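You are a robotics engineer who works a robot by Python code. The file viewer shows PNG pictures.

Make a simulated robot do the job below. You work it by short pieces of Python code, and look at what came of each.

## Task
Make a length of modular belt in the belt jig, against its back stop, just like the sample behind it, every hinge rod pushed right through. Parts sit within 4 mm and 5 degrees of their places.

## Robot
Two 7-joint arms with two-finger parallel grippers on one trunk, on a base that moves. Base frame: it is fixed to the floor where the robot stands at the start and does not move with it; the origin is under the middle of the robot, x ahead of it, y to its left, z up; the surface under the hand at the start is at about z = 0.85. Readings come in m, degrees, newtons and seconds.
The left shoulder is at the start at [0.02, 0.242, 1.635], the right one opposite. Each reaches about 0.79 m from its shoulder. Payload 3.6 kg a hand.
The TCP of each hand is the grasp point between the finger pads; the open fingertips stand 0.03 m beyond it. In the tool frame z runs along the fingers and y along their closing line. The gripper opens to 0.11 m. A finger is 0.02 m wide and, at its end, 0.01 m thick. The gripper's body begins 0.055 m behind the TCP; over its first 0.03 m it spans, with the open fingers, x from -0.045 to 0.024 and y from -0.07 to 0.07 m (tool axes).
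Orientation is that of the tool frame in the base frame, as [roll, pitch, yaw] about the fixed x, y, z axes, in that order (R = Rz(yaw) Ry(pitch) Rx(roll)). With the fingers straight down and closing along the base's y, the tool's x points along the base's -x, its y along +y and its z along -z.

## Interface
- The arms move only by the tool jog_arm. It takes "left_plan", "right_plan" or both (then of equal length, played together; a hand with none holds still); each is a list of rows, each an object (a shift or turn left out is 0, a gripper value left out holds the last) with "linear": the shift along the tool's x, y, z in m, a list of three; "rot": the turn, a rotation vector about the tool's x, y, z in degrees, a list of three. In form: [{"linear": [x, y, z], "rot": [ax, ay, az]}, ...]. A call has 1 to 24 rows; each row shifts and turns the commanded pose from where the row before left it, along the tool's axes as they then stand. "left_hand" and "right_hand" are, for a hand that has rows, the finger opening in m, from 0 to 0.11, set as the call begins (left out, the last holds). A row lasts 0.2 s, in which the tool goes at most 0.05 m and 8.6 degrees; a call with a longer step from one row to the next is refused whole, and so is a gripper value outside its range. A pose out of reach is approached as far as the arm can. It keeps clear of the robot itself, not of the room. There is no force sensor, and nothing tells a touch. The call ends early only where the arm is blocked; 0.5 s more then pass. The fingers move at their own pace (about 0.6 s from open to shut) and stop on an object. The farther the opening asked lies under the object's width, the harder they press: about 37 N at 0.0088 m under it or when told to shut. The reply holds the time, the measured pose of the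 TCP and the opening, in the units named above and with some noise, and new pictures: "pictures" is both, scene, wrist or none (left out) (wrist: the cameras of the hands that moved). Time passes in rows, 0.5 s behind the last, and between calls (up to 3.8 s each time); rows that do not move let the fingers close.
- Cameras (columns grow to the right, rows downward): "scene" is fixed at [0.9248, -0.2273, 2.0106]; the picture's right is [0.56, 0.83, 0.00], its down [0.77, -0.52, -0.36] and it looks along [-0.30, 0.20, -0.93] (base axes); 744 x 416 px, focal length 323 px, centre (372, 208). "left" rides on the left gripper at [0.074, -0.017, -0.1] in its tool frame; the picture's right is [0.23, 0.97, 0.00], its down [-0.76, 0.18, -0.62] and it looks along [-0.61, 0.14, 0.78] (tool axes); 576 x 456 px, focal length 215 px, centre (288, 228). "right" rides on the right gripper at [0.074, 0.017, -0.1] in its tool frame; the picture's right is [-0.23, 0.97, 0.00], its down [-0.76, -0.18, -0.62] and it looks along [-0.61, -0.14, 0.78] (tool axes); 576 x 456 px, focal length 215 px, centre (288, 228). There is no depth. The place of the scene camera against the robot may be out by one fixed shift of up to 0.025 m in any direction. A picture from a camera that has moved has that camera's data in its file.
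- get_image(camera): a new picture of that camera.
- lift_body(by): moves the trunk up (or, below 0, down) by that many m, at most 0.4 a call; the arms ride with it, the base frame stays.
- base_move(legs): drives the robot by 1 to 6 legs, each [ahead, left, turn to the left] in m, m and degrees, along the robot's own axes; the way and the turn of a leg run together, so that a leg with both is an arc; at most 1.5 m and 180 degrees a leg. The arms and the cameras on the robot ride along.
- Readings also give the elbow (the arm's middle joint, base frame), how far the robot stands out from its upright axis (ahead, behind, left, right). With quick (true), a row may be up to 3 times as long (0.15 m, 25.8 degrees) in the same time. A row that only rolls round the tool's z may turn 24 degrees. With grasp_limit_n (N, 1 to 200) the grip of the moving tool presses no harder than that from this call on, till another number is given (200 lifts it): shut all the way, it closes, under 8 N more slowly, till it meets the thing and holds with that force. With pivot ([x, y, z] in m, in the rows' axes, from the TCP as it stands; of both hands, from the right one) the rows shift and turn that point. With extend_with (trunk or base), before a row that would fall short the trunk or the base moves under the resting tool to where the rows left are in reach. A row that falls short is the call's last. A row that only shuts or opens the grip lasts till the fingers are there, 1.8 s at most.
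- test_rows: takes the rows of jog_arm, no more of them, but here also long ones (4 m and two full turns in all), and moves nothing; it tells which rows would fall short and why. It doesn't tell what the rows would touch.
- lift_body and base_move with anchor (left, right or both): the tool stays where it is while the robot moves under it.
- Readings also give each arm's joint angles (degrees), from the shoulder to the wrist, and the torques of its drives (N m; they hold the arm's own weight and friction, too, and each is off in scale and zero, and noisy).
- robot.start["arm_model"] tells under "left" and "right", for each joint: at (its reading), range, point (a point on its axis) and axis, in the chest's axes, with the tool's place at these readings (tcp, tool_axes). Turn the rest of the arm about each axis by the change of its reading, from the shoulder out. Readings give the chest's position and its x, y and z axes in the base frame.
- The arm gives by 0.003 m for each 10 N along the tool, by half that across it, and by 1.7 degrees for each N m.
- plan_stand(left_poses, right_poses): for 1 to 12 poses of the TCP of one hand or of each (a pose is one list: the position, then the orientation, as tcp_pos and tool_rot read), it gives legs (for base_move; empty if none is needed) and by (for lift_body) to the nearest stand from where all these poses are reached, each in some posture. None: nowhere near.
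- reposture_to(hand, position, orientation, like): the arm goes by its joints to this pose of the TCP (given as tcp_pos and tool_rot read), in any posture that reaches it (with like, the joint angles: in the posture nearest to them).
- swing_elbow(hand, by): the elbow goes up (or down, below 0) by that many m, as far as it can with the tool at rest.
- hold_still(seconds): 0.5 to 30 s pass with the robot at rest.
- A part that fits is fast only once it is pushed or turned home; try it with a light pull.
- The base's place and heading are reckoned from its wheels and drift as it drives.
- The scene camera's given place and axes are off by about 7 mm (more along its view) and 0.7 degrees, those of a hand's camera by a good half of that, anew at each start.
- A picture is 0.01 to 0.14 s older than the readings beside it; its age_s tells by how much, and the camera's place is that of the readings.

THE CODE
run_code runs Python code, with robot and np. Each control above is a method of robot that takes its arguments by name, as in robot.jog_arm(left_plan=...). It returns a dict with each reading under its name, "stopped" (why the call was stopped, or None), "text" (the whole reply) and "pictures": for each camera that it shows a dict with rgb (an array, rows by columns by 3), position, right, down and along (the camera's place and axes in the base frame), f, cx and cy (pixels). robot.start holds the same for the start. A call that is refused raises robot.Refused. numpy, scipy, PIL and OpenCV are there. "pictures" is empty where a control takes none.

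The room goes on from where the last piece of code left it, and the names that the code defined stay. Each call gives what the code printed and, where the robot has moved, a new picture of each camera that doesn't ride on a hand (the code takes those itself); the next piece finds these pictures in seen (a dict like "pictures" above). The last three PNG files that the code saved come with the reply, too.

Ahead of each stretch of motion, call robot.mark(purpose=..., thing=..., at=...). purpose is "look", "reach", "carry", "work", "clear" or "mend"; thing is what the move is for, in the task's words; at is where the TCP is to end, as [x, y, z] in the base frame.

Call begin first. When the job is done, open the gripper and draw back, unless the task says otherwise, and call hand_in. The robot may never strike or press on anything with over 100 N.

Request:
begin()

```text
The code runs in /workdir/runs/start0.
time: 0.0
left_tcp_pos: [0.4, 0.0955, 1.181]
left_tool_rot: [179.9, 0.0, -180.0]
left_width: 0.1101
left_joint angles: [15.7, -6.6, -19.5, 83.8, 43.5, -125.7, 64.7]
left_joint torques: [8.21, -5.19, -0.07, 5.09, 0.02, 0.13, -0.16]
left_elbow: [0.1303, 0.1936, 1.343]
right_tcp_pos: [0.3602, -0.1985, 1.1448]
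right_tool_rot: [180.0, 0.0, -180.0]
right_width: 0.1099
right_joint angles: [4.9, 2.7, -10.6, 93.0, 44.7, -120.2, 51.8]
right_joint torques: [8.83, -0.25, 0.43, 5.57, 0.02, -0.19, -0.01]
right_elbow: [0.0749, -0.2508, 1.3258]
trunk travel left (down, up): [-0.748, 0.015]
robot x, y, heading: [-0.0003, 0.0001, 0.3]
stands out: [0.457, 0.27, 0.301, 0.305]
chest position: [-0.0003, 0.0001, 1.6348]
chest axes: [[1.0, 0.0, 0.0001], [0.0, 1.0, 0.0], [-0.0001, 0.0, 1.0]]
at 0 s; pictures: scene
```

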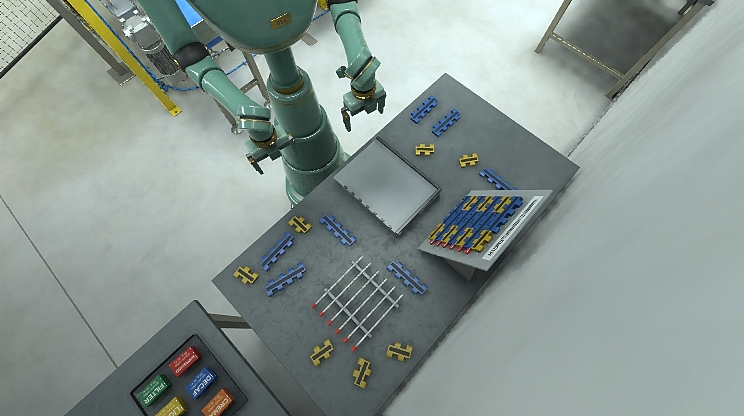

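```python
from PIL import Image
import cv2
print(robot.start.keys())
print(robot.start['arm_model'])
P={}
for c in ['scene','left','right']:
    r=robot.get_image(camera=c)
    p=r['pictures'][c]
    P[c]=p
    print(c,{k:v for k,v in p.items() if k!='rgb'})
    im=Image.fromarray(p['rgb'])
    if c=='scene':
        im=im.crop((190,60,600,416)).resize((1640,1424),Image.LANCZOS)
    else:
        im=im.resize((1152,912),Image.LANCZOS)
    im.save(f'{c}0.png')
```

```text
dict_keys(['stopped', 'text', 'time', 'left_tcp_pos', 'left_tool_rot', 'left_width', 'left_joint angles', 'left_joint torques', 'left_elbow', 'right_tcp_pos', 'right_tool_rot', 'right_width', 'right_joint angles', 'right_joint torques', 'right_elbow', 'trunk travel left (down, up)', 'robot x, y, heading', 'stands out', 'chest position', 'chest axes', 'pictures', 'arm_model'])
{'left': {'at': [15.69, -6.56, -19.55, 83.79, 43.5, -125.67, 64.69], 'range': [[-66.0, 170.0], [-23.0, 147.0], [-147.0, 147.0], [2.0, 144.0], [-164.0, 164.0], [-164.0, 164.0], [-172.0, 172.0]], 'point': [[0.0195, 0.1738, 0.0002], [0.0195, 0.2418, 0.0002], [0.0447, 0.2311, -0.0893], [0.1296, 0.1964, -0.2896], [0.2194, 0.1626, -0.301], [0.3997, 0.0954, -0.2645], [0.3997, 0.0954, -0.3195]], 'axis': [[0.0, -1.0, 0.0], [0.9627, 0.0, 0.2707], [-0.269, 0.1143, 0.9563], [-0.3513, -0.9362, 0.0131], [-0.9206, 0.3428, -0.1868], [-0.7827, -0.3703, 0.5003], [0.0003, -0.0001, 1.0]], 'slides': [False, False, False, False, False, False, False], 'tcp': [0.3997, 0.0955, -0.4545], 'tool_axes': [[-1.0, 0.0, 0.0003], [0.0, 1.0, 0.0001], [-0.0003, 0.0001, -1.0]]}, 'right': {'at': [4.92, 2.74, -10.56, 92.97, 44.66, -120.24, 51.8], 'range': [[-66.0, 170.0], [-23.0, 147.0], [-147.0, 147.0], [2.0, 144.0], [-164.0, 164.0], [-164.0, 164.0], [-172.0, 172.0]],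 'point': [[0.0195, -0.1736, 0.0003], [0.0195, -0.2416, 0.0003], [0.0276, -0.2461, -0.0929], [0.0749, -0.2512, -0.308], [0.1687, -0.2353, -0.3251], [0.3595, -0.199, -0.3002], [0.3595, -0.199, -0.3552]], 'axis': [[0.0, -1.0, 0.0], [-0.9963, 0.0, -0.0861], [0.086, -0.0478, -0.9951], [0.1785, -0.9819, 0.0626], [0.9744, 0.1853, 0.1274], [0.6805, -0.5354, -0.5002], [0.0, 0.0, -1.0]], 'slides': [False, False, False, False, False, False, False], 'tcp': [0.3595, -0.199, -0.4902], 'tool_axes': [[-1.0, -0.0001, 0.0], [-0.0001, 1.0, 0.0], [0.0, 0.0, -1.0]]}}
scene {'position': array([ 0.9248, -0.2273,  2.0106]), 'right': array([0.5575, 0.8302, 0.    ]), 'down': array([ 0.7739, -0.5197, -0.3618]), 'along': array([-0.3004,  0.2017, -0.9322]), 'f': 323.3, 'cx': 372.0, 'cy': 208.0, 'age_s': 0.08}
left {'position': array([0.3268, 0.0769, 1.28  ]), 'right': array([-0.2273,  0.9738,  0.0022]), 'down': array([0.7626, 0.1767, 0.6223]), 'along': array([ 0.6056,  0.1432, -0.7828]), 'f': 214.6, 'cx': 288.0, 'cy': 228.0, 'age_s': 0.033}
right {'position': array([ 0.2866, -0.1816,  1.2455]), 'right': array([ 2.260e-01,  9.742e-01, -5.000e-04]), 'down': array([ 0.7617, -0.1764,  0.6234]), 'along': array([ 0.6072, -0.1414, -0.7819]), 'f': 214.6, 'cx': 288.0, 'cy': 228.0, 'age_s': 0.02}
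at 0 s; pictures: scene0.png, left0.png, right0.png
```

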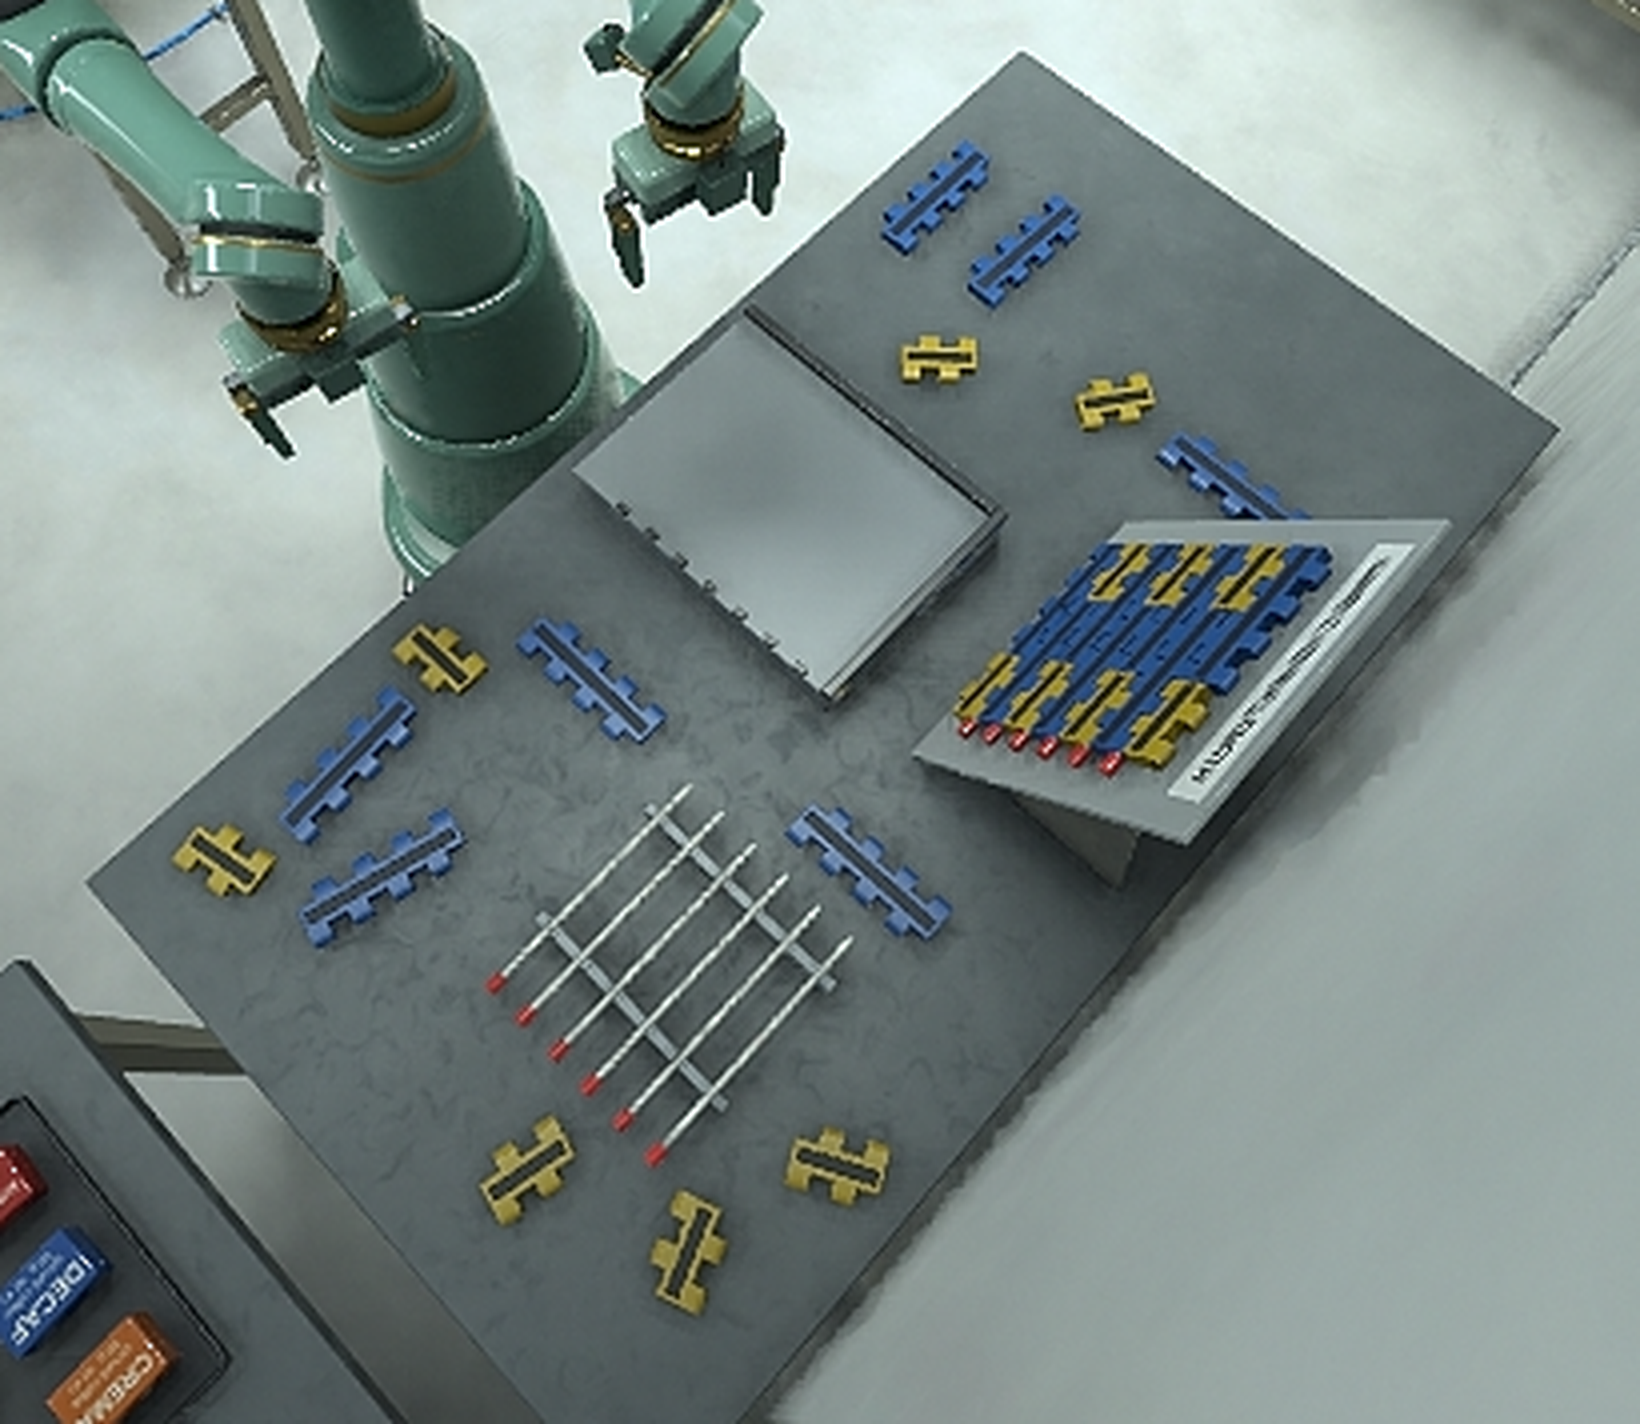

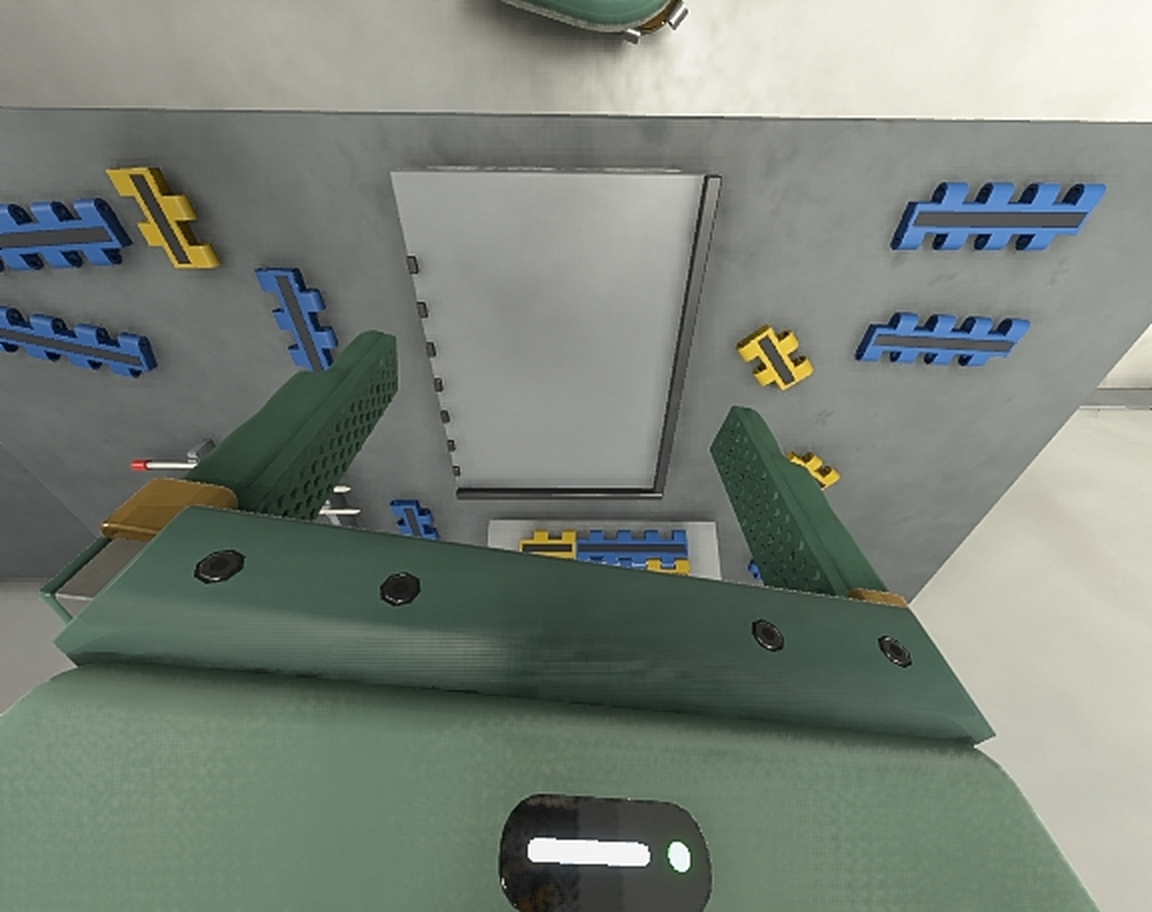

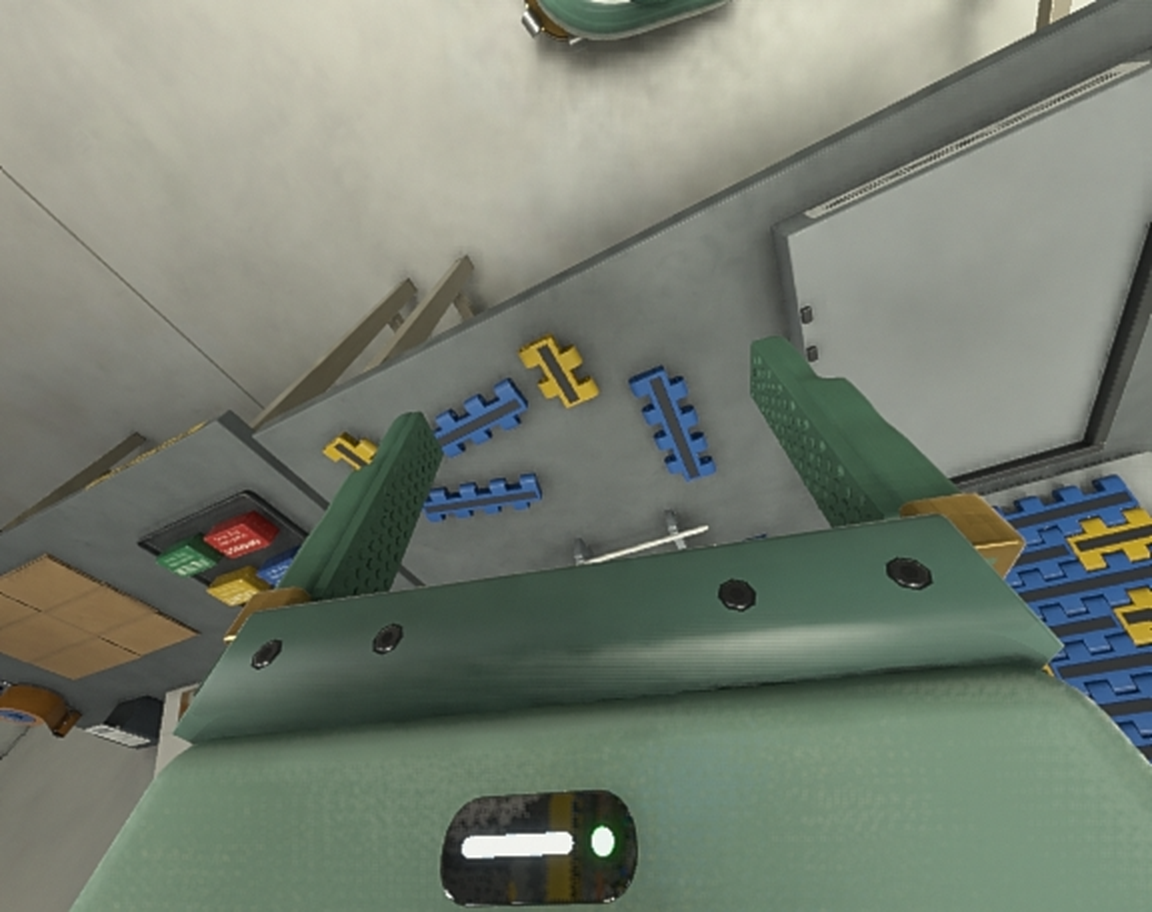

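```python
def grab(c,n=6):
    ps=[robot.get_image(camera=c)['pictures'][c] for _ in range(n)]
    p=dict(ps[0]); p['rgb']=np.mean([q['rgb'].astype(np.float32) for q in ps],0)
    for k in ['position','right','down','along']:
        p[k]=np.mean([q[k] for q in ps],0)
    return p
def proj(p,X):
    X=np.asarray(X,float); d=X-p['position']
    z=d@p['along']
    return np.stack([p['cx']+p['f']*(d@p['right'])/z,p['cy']+p['f']*(d@p['down'])/z],-1)
def ray(p,u,v):
    return p['along']+p['right']*(u-p['cx'])/p['f']+p['down']*(v-p['cy'])/p['f']
def onz(p,u,v,z):
    r=ray(p,u,v); return p['position']+r*(z-p['position'][2])/r[2]
def ortho(p,z,x0,x1,y0,y1,res=0.001,grid=0.05,off=0.5):
    # picture: up = +x, left = +y
    xs=np.arange(x1,x0,-res); ys=np.arange(y1,y0,-res)
    X,Y=np.meshgrid(xs,ys,indexing='ij')
    uv=proj(p,np.stack([X,Y,np.full_like(X,z)],-1)).astype(np.float32)-off
    im=cv2.remap(p['rgb'].astype(np.float32),uv[...,0],uv[...,1],cv2.INTER_CUBIC)
    im=np.clip(im,0,255).astype(np.uint8).copy()
    if grid:
        ov=im.copy()
        for x in np.arange(np.ceil(x0/grid)*grid,x1,grid):
            r=int(round((x1-x)/res)); cv2.line(ov,(0,r),(im.shape[1],r),(255,255,255),1)
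        for y in np.arange(np.ceil(y0/grid)*grid,y1,grid):
            c=int(round((y1-y)/res)); cv2.line(ov,(c,0),(c,im.shape[0]),(255,255,255),1)
        im=cv2.addWeighted(ov,0.3,im,0.7,0)
        for x in np.arange(np.ceil(x0/grid)*grid,x1,grid):
            r=int(round((x1-x)/res)); cv2.putText(im,f'{x:.3f}',(2,r-2),0,0.4,(255,0,0),1)
        for y in np.arange(np.ceil(y0/grid)*grid,y1,grid):
            c=int(round((y1-y)/res)); cv2.putText(im,f'{y:.3f}',(c+2,12),0,0.4,(255,0,0),1)
    return im
def save(im,n): Image.fromarray(np.clip(im,0,255).astype(np.uint8)).save(n)
S0=grab('scene',12);L0=grab('left',8);R0=grab('right',8)
save(ortho(S0,0.85,0.2,0.95,-0.65,0.65,0.0007),'so.png')
save(ortho(L0,0.85,0.2,0.95,-0.65,0.65,0.0007),'lo.png')
save(ortho(R0,0.85,0.2,0.95,-0.65,0.65,0.0007),'ro.png')
```

```text
at 0 s; pictures: so.png, lo.png, ro.png
```

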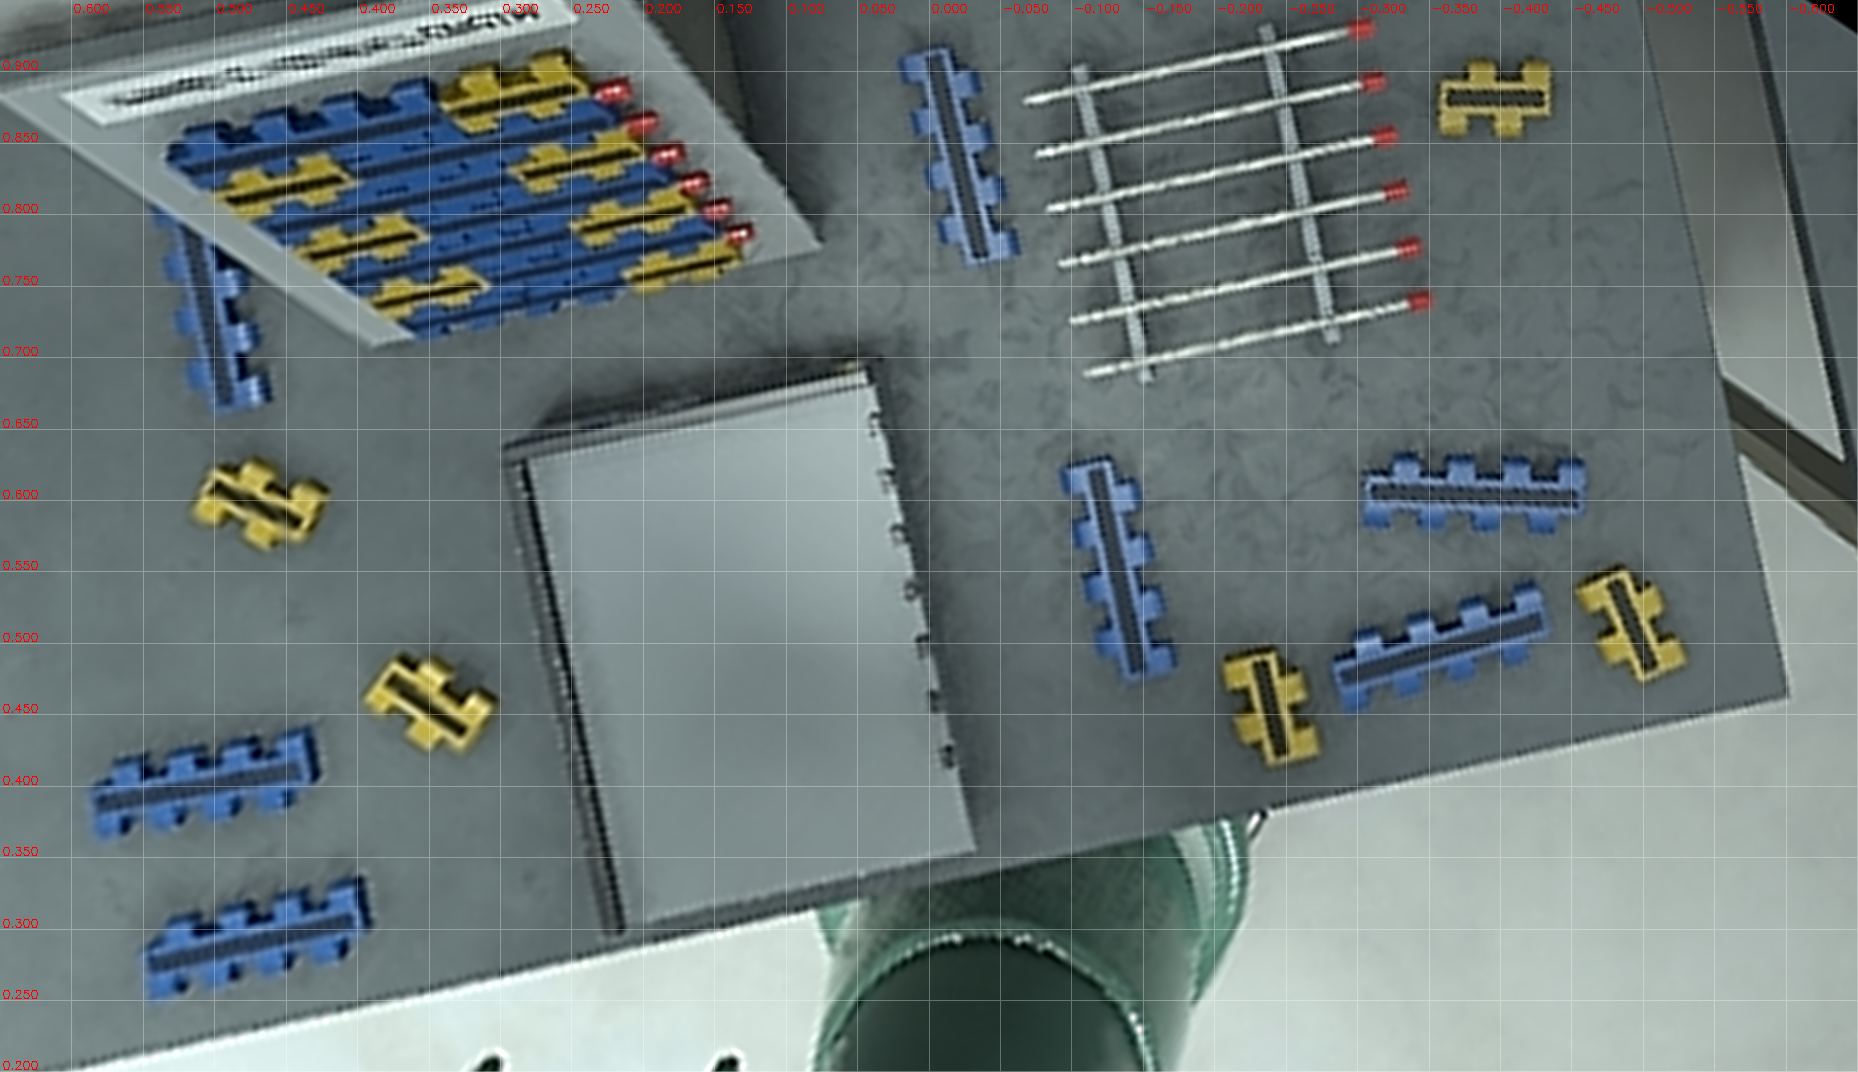

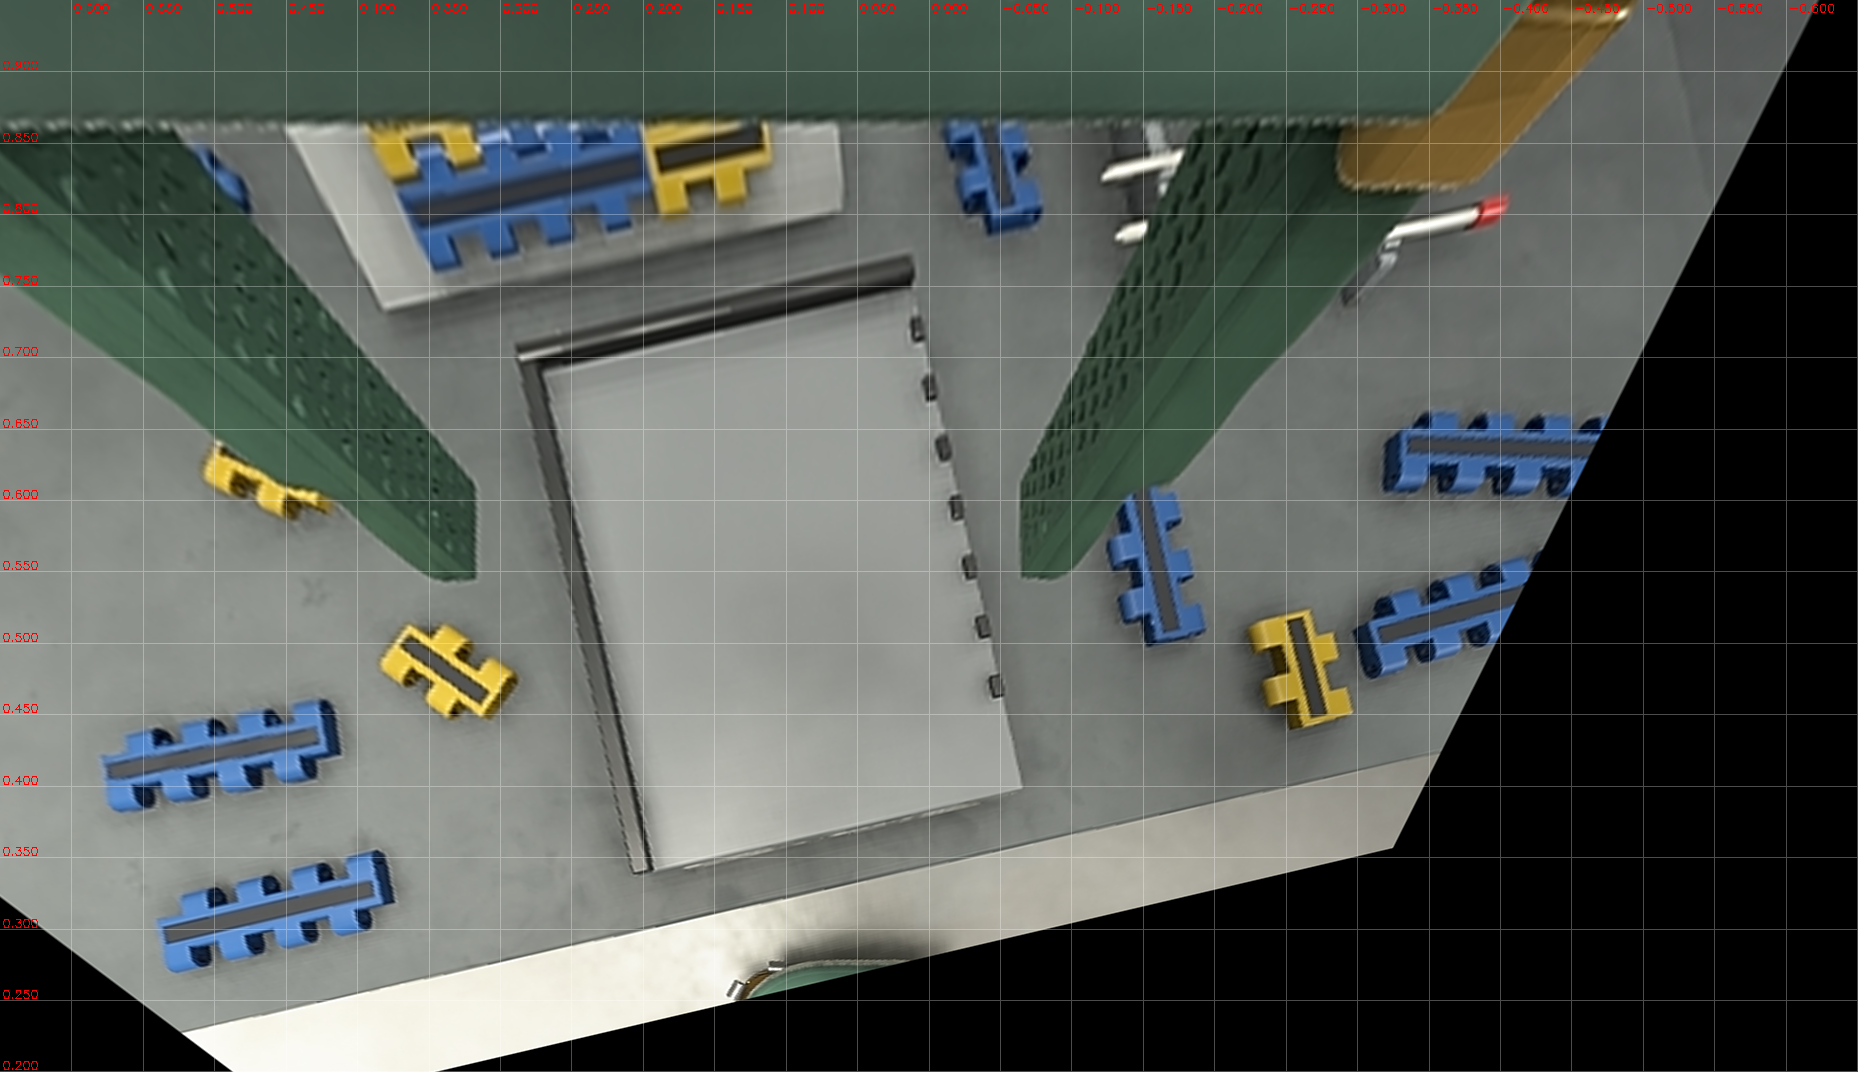

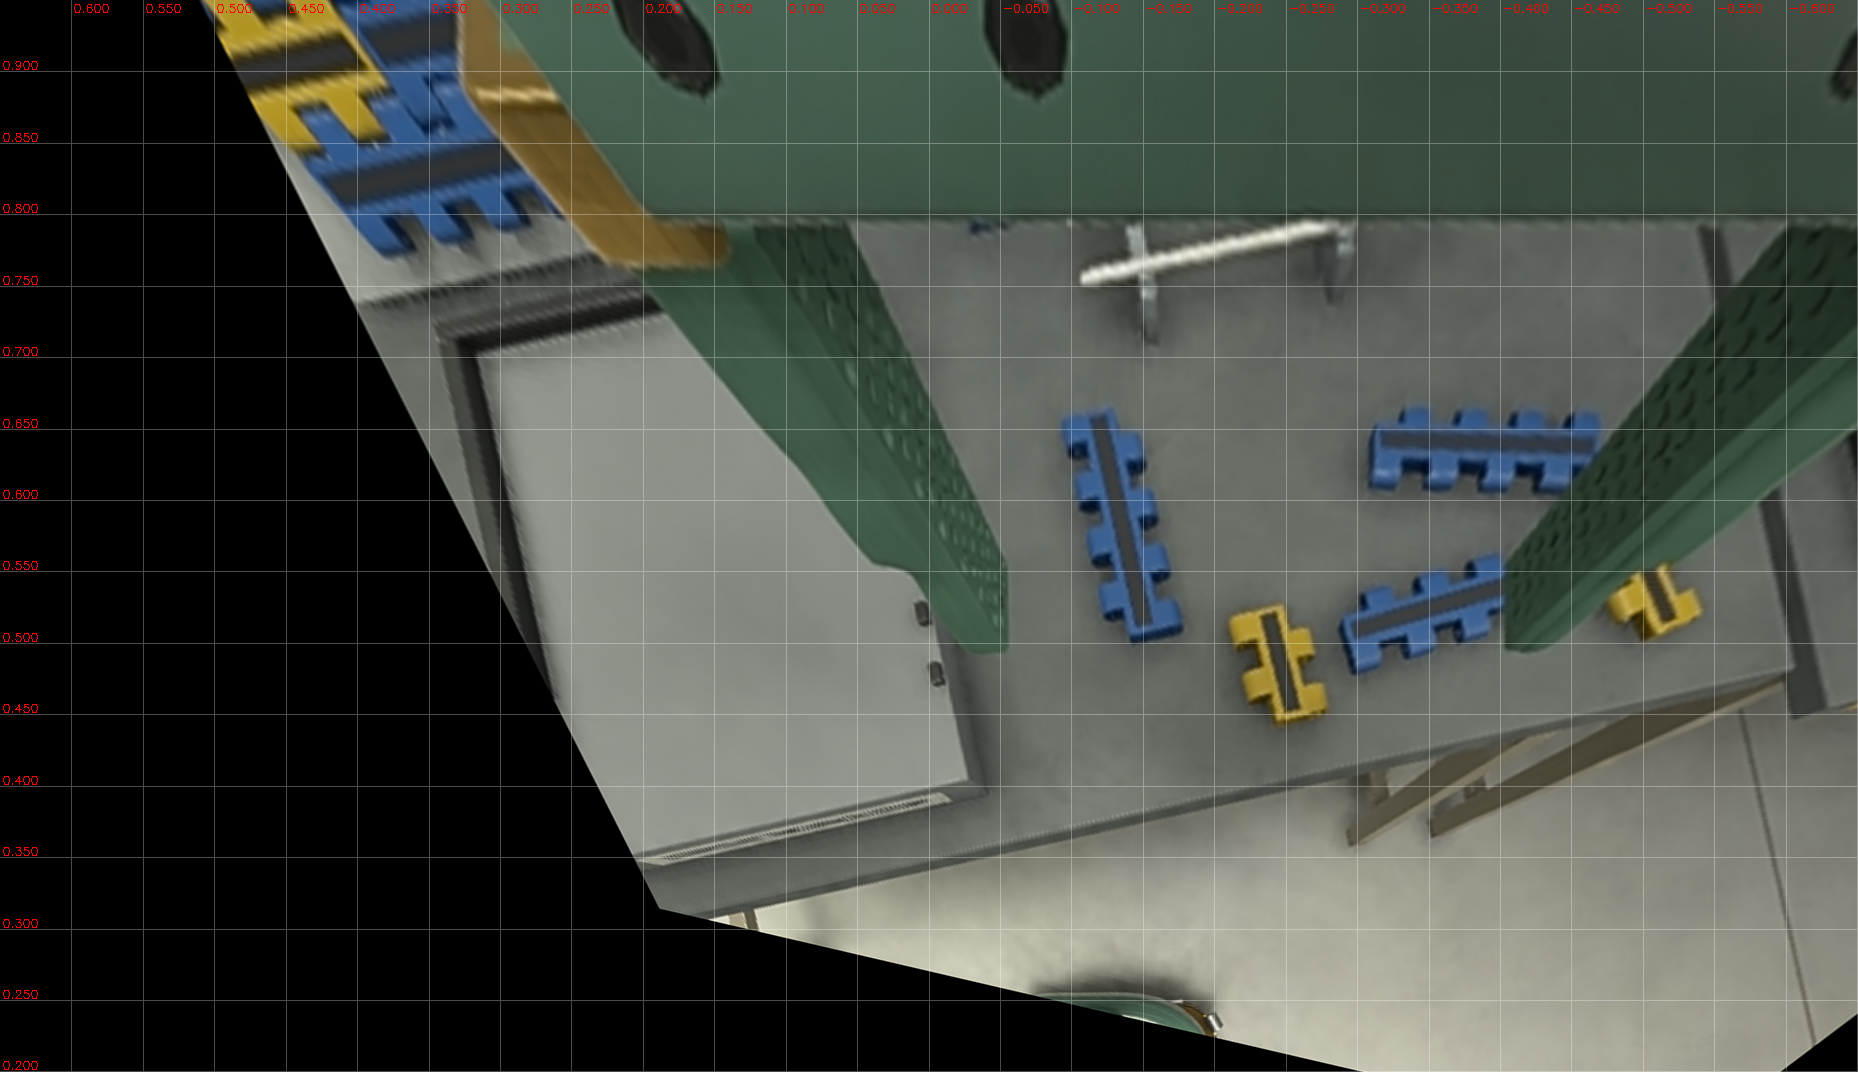

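```python
def crop(p,u0,v0,u1,v1,s=6,rot=False,gain=1.0,gamma=1.0):
    im=np.clip(255*(np.clip(p['rgb']*gain,0,255)/255.)**gamma,0,255).astype(np.uint8)[v0:v1,u0:u1]
    im=cv2.resize(im,None,fx=s,fy=s,interpolation=cv2.INTER_CUBIC)
    return im[::-1,::-1] if rot else im
save(crop(S0,410,180,560,290,10),'a.png')
save(crop(L0,180,70,570,300,4),'b.png')
save(crop(R0,240,20,576,380,4),'c.png')
```

```text
at 0 s; pictures: a.png, b.png, c.png
```

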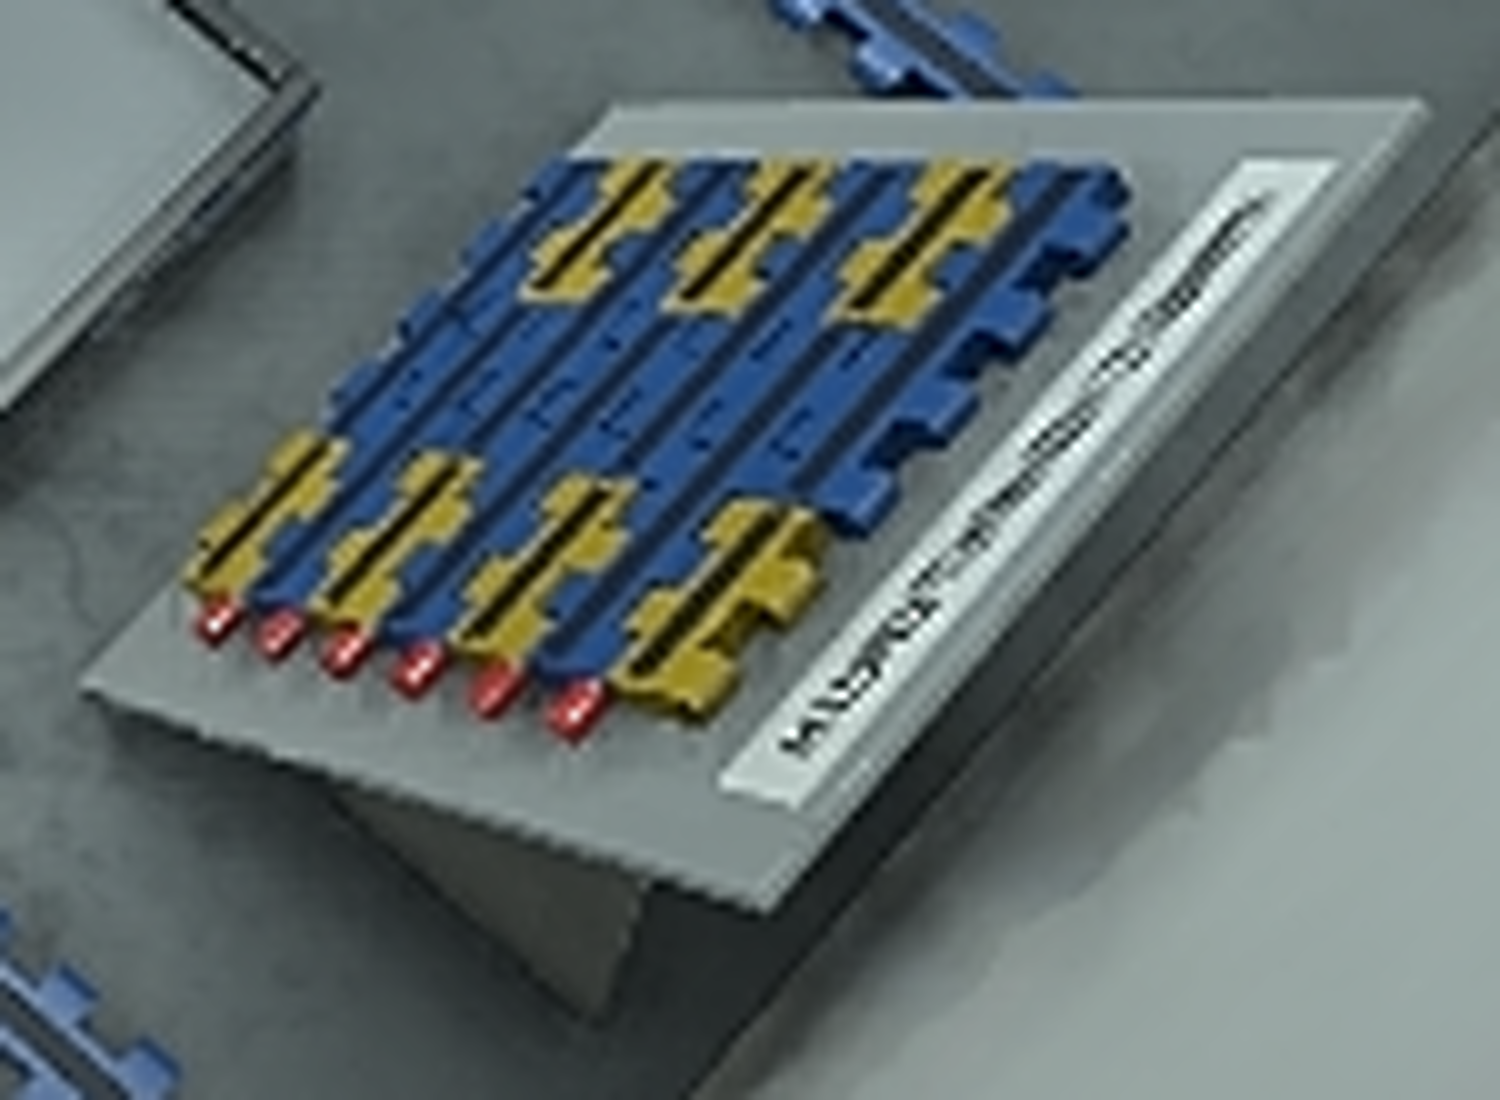

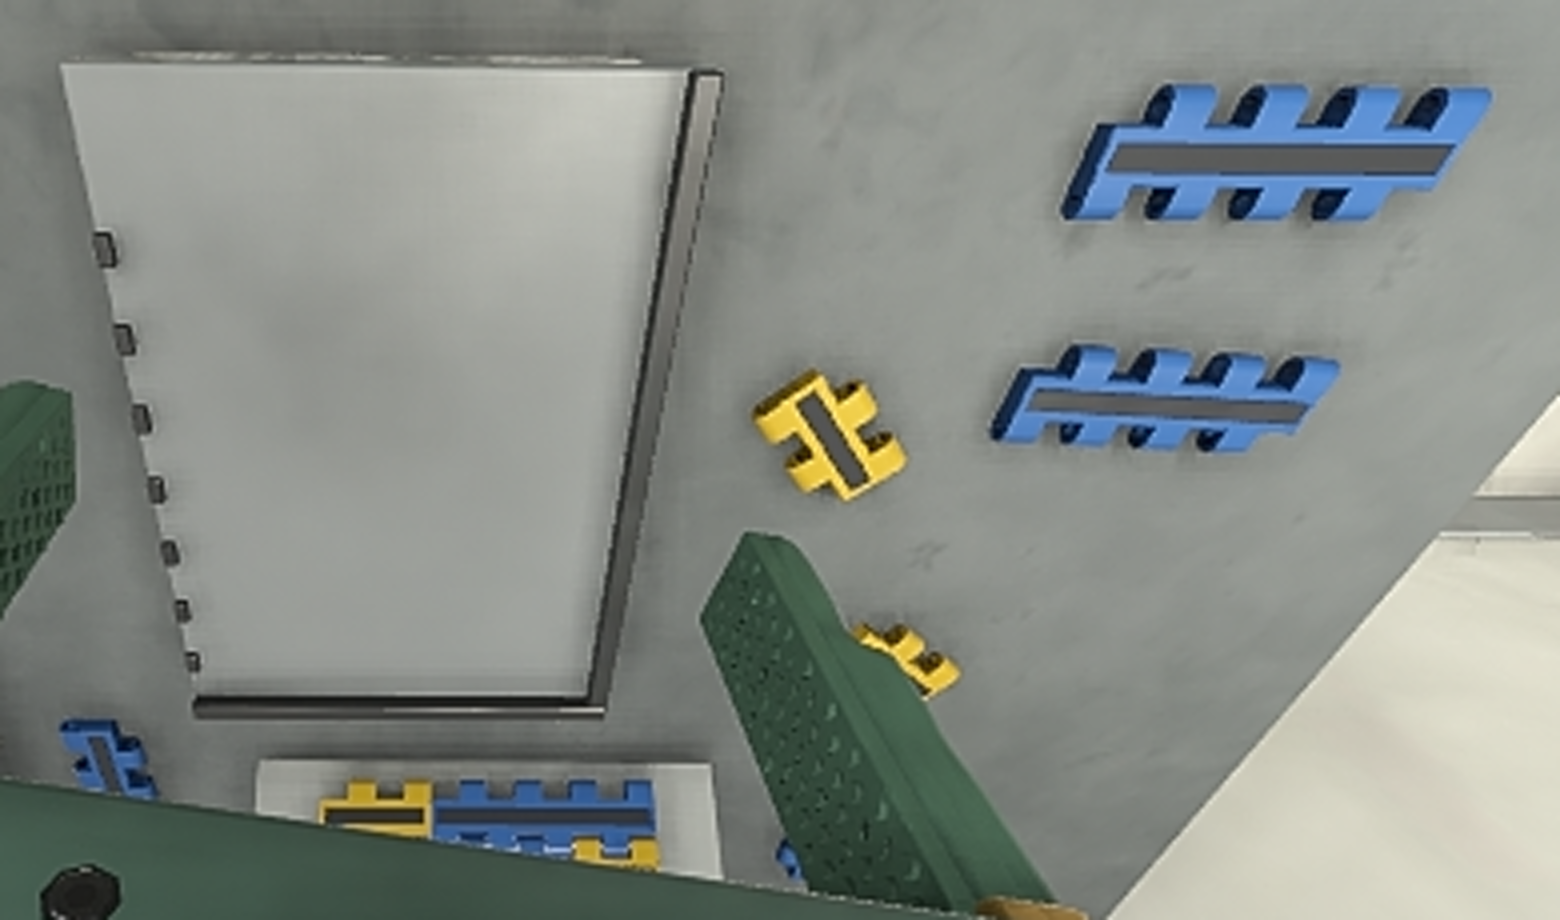

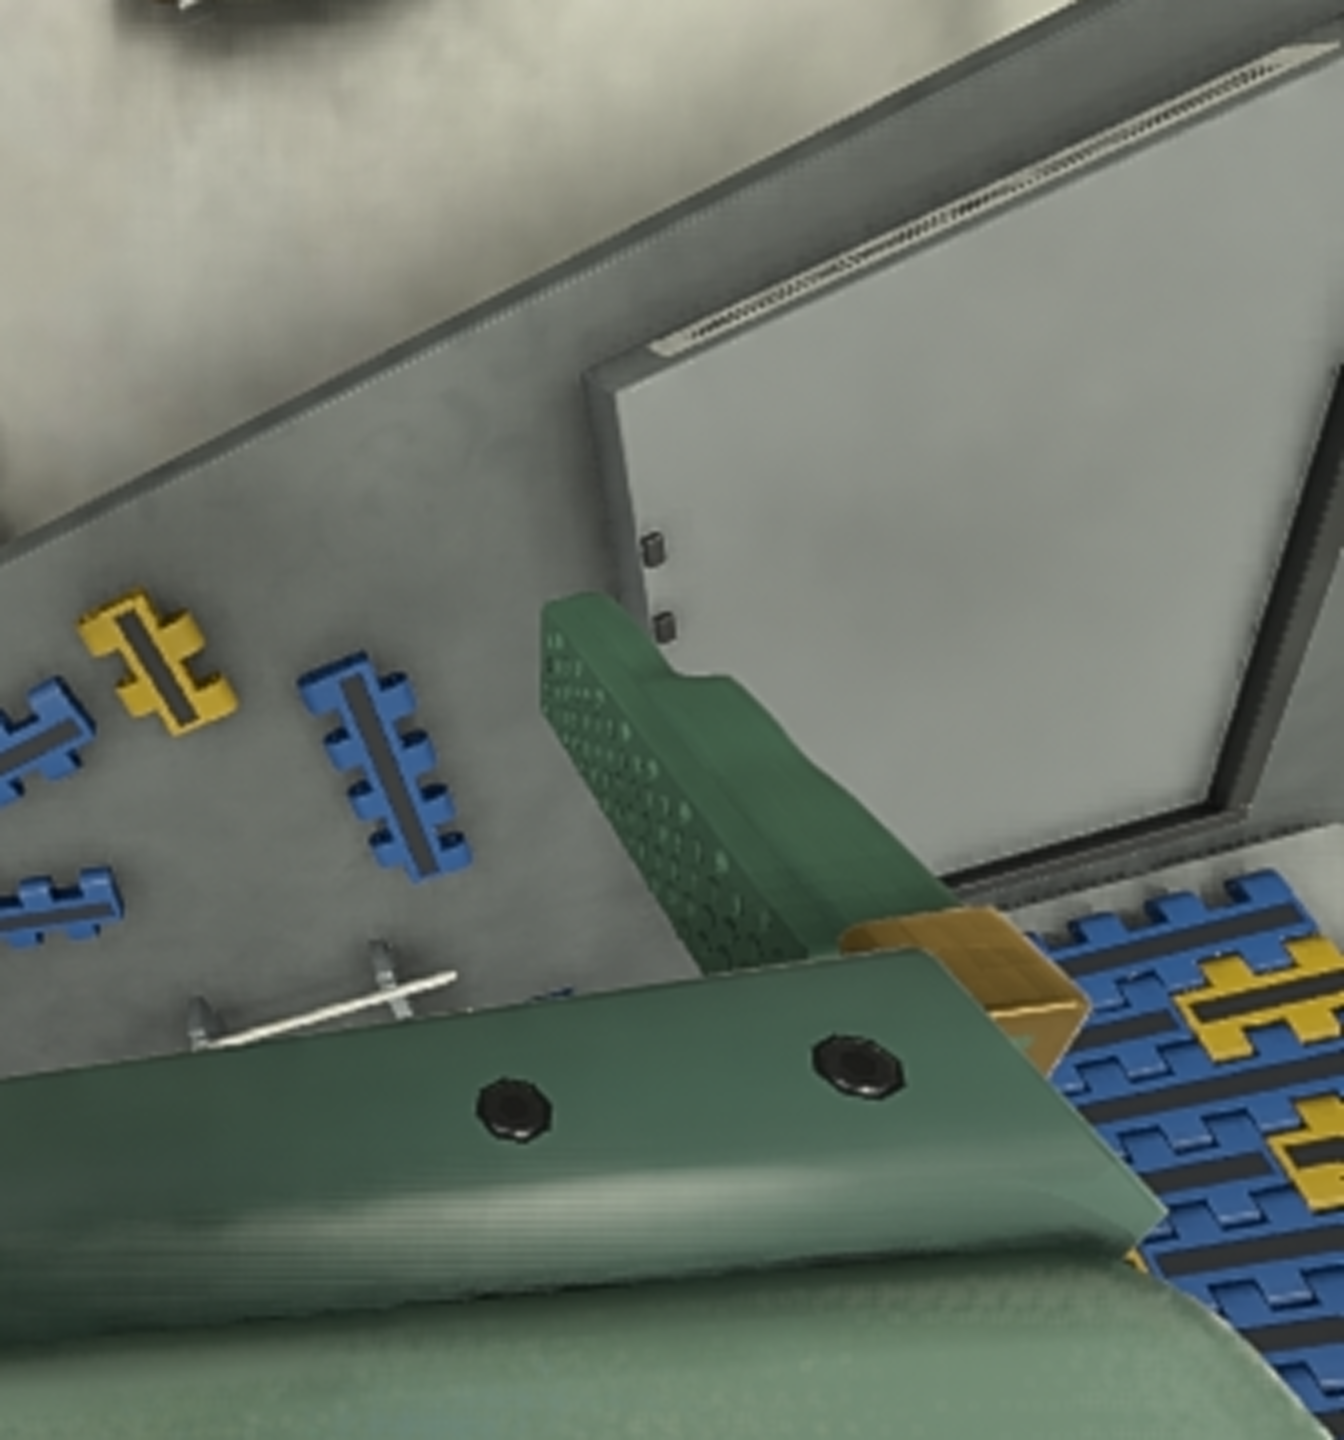

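```python
save(ortho(S0,0.87,0.15,1.25,-0.8,0.8,0.001),'so.png')
def warp(p,quad,w,h):
    M=cv2.getPerspectiveTransform(np.float32([[0,0],[w,0],[w,h],[0,h]]),np.float32(quad))
    return cv2.warpPerspective(p['rgb'].astype(np.float32),M,(w,h),flags=cv2.INTER_CUBIC|cv2.WARP_INVERSE_MAP)
q=np.array([[1345,155],[800,812],[715,785],[1243,155]])/10+[410,180]-0.5
a=warp(S0,q,1400,160)
q=np.array([[1340,42],[665,358],[645,345],[1290,42]])/4+[240,20]-0.5
b=warp(R0,q,1400,160)
save(np.vstack([a,b]),'a.png')
save(crop(S0,0,0,744,416,2),'b.png')
```

```text
at 0 s; pictures: so.png, a.png, b.png
```

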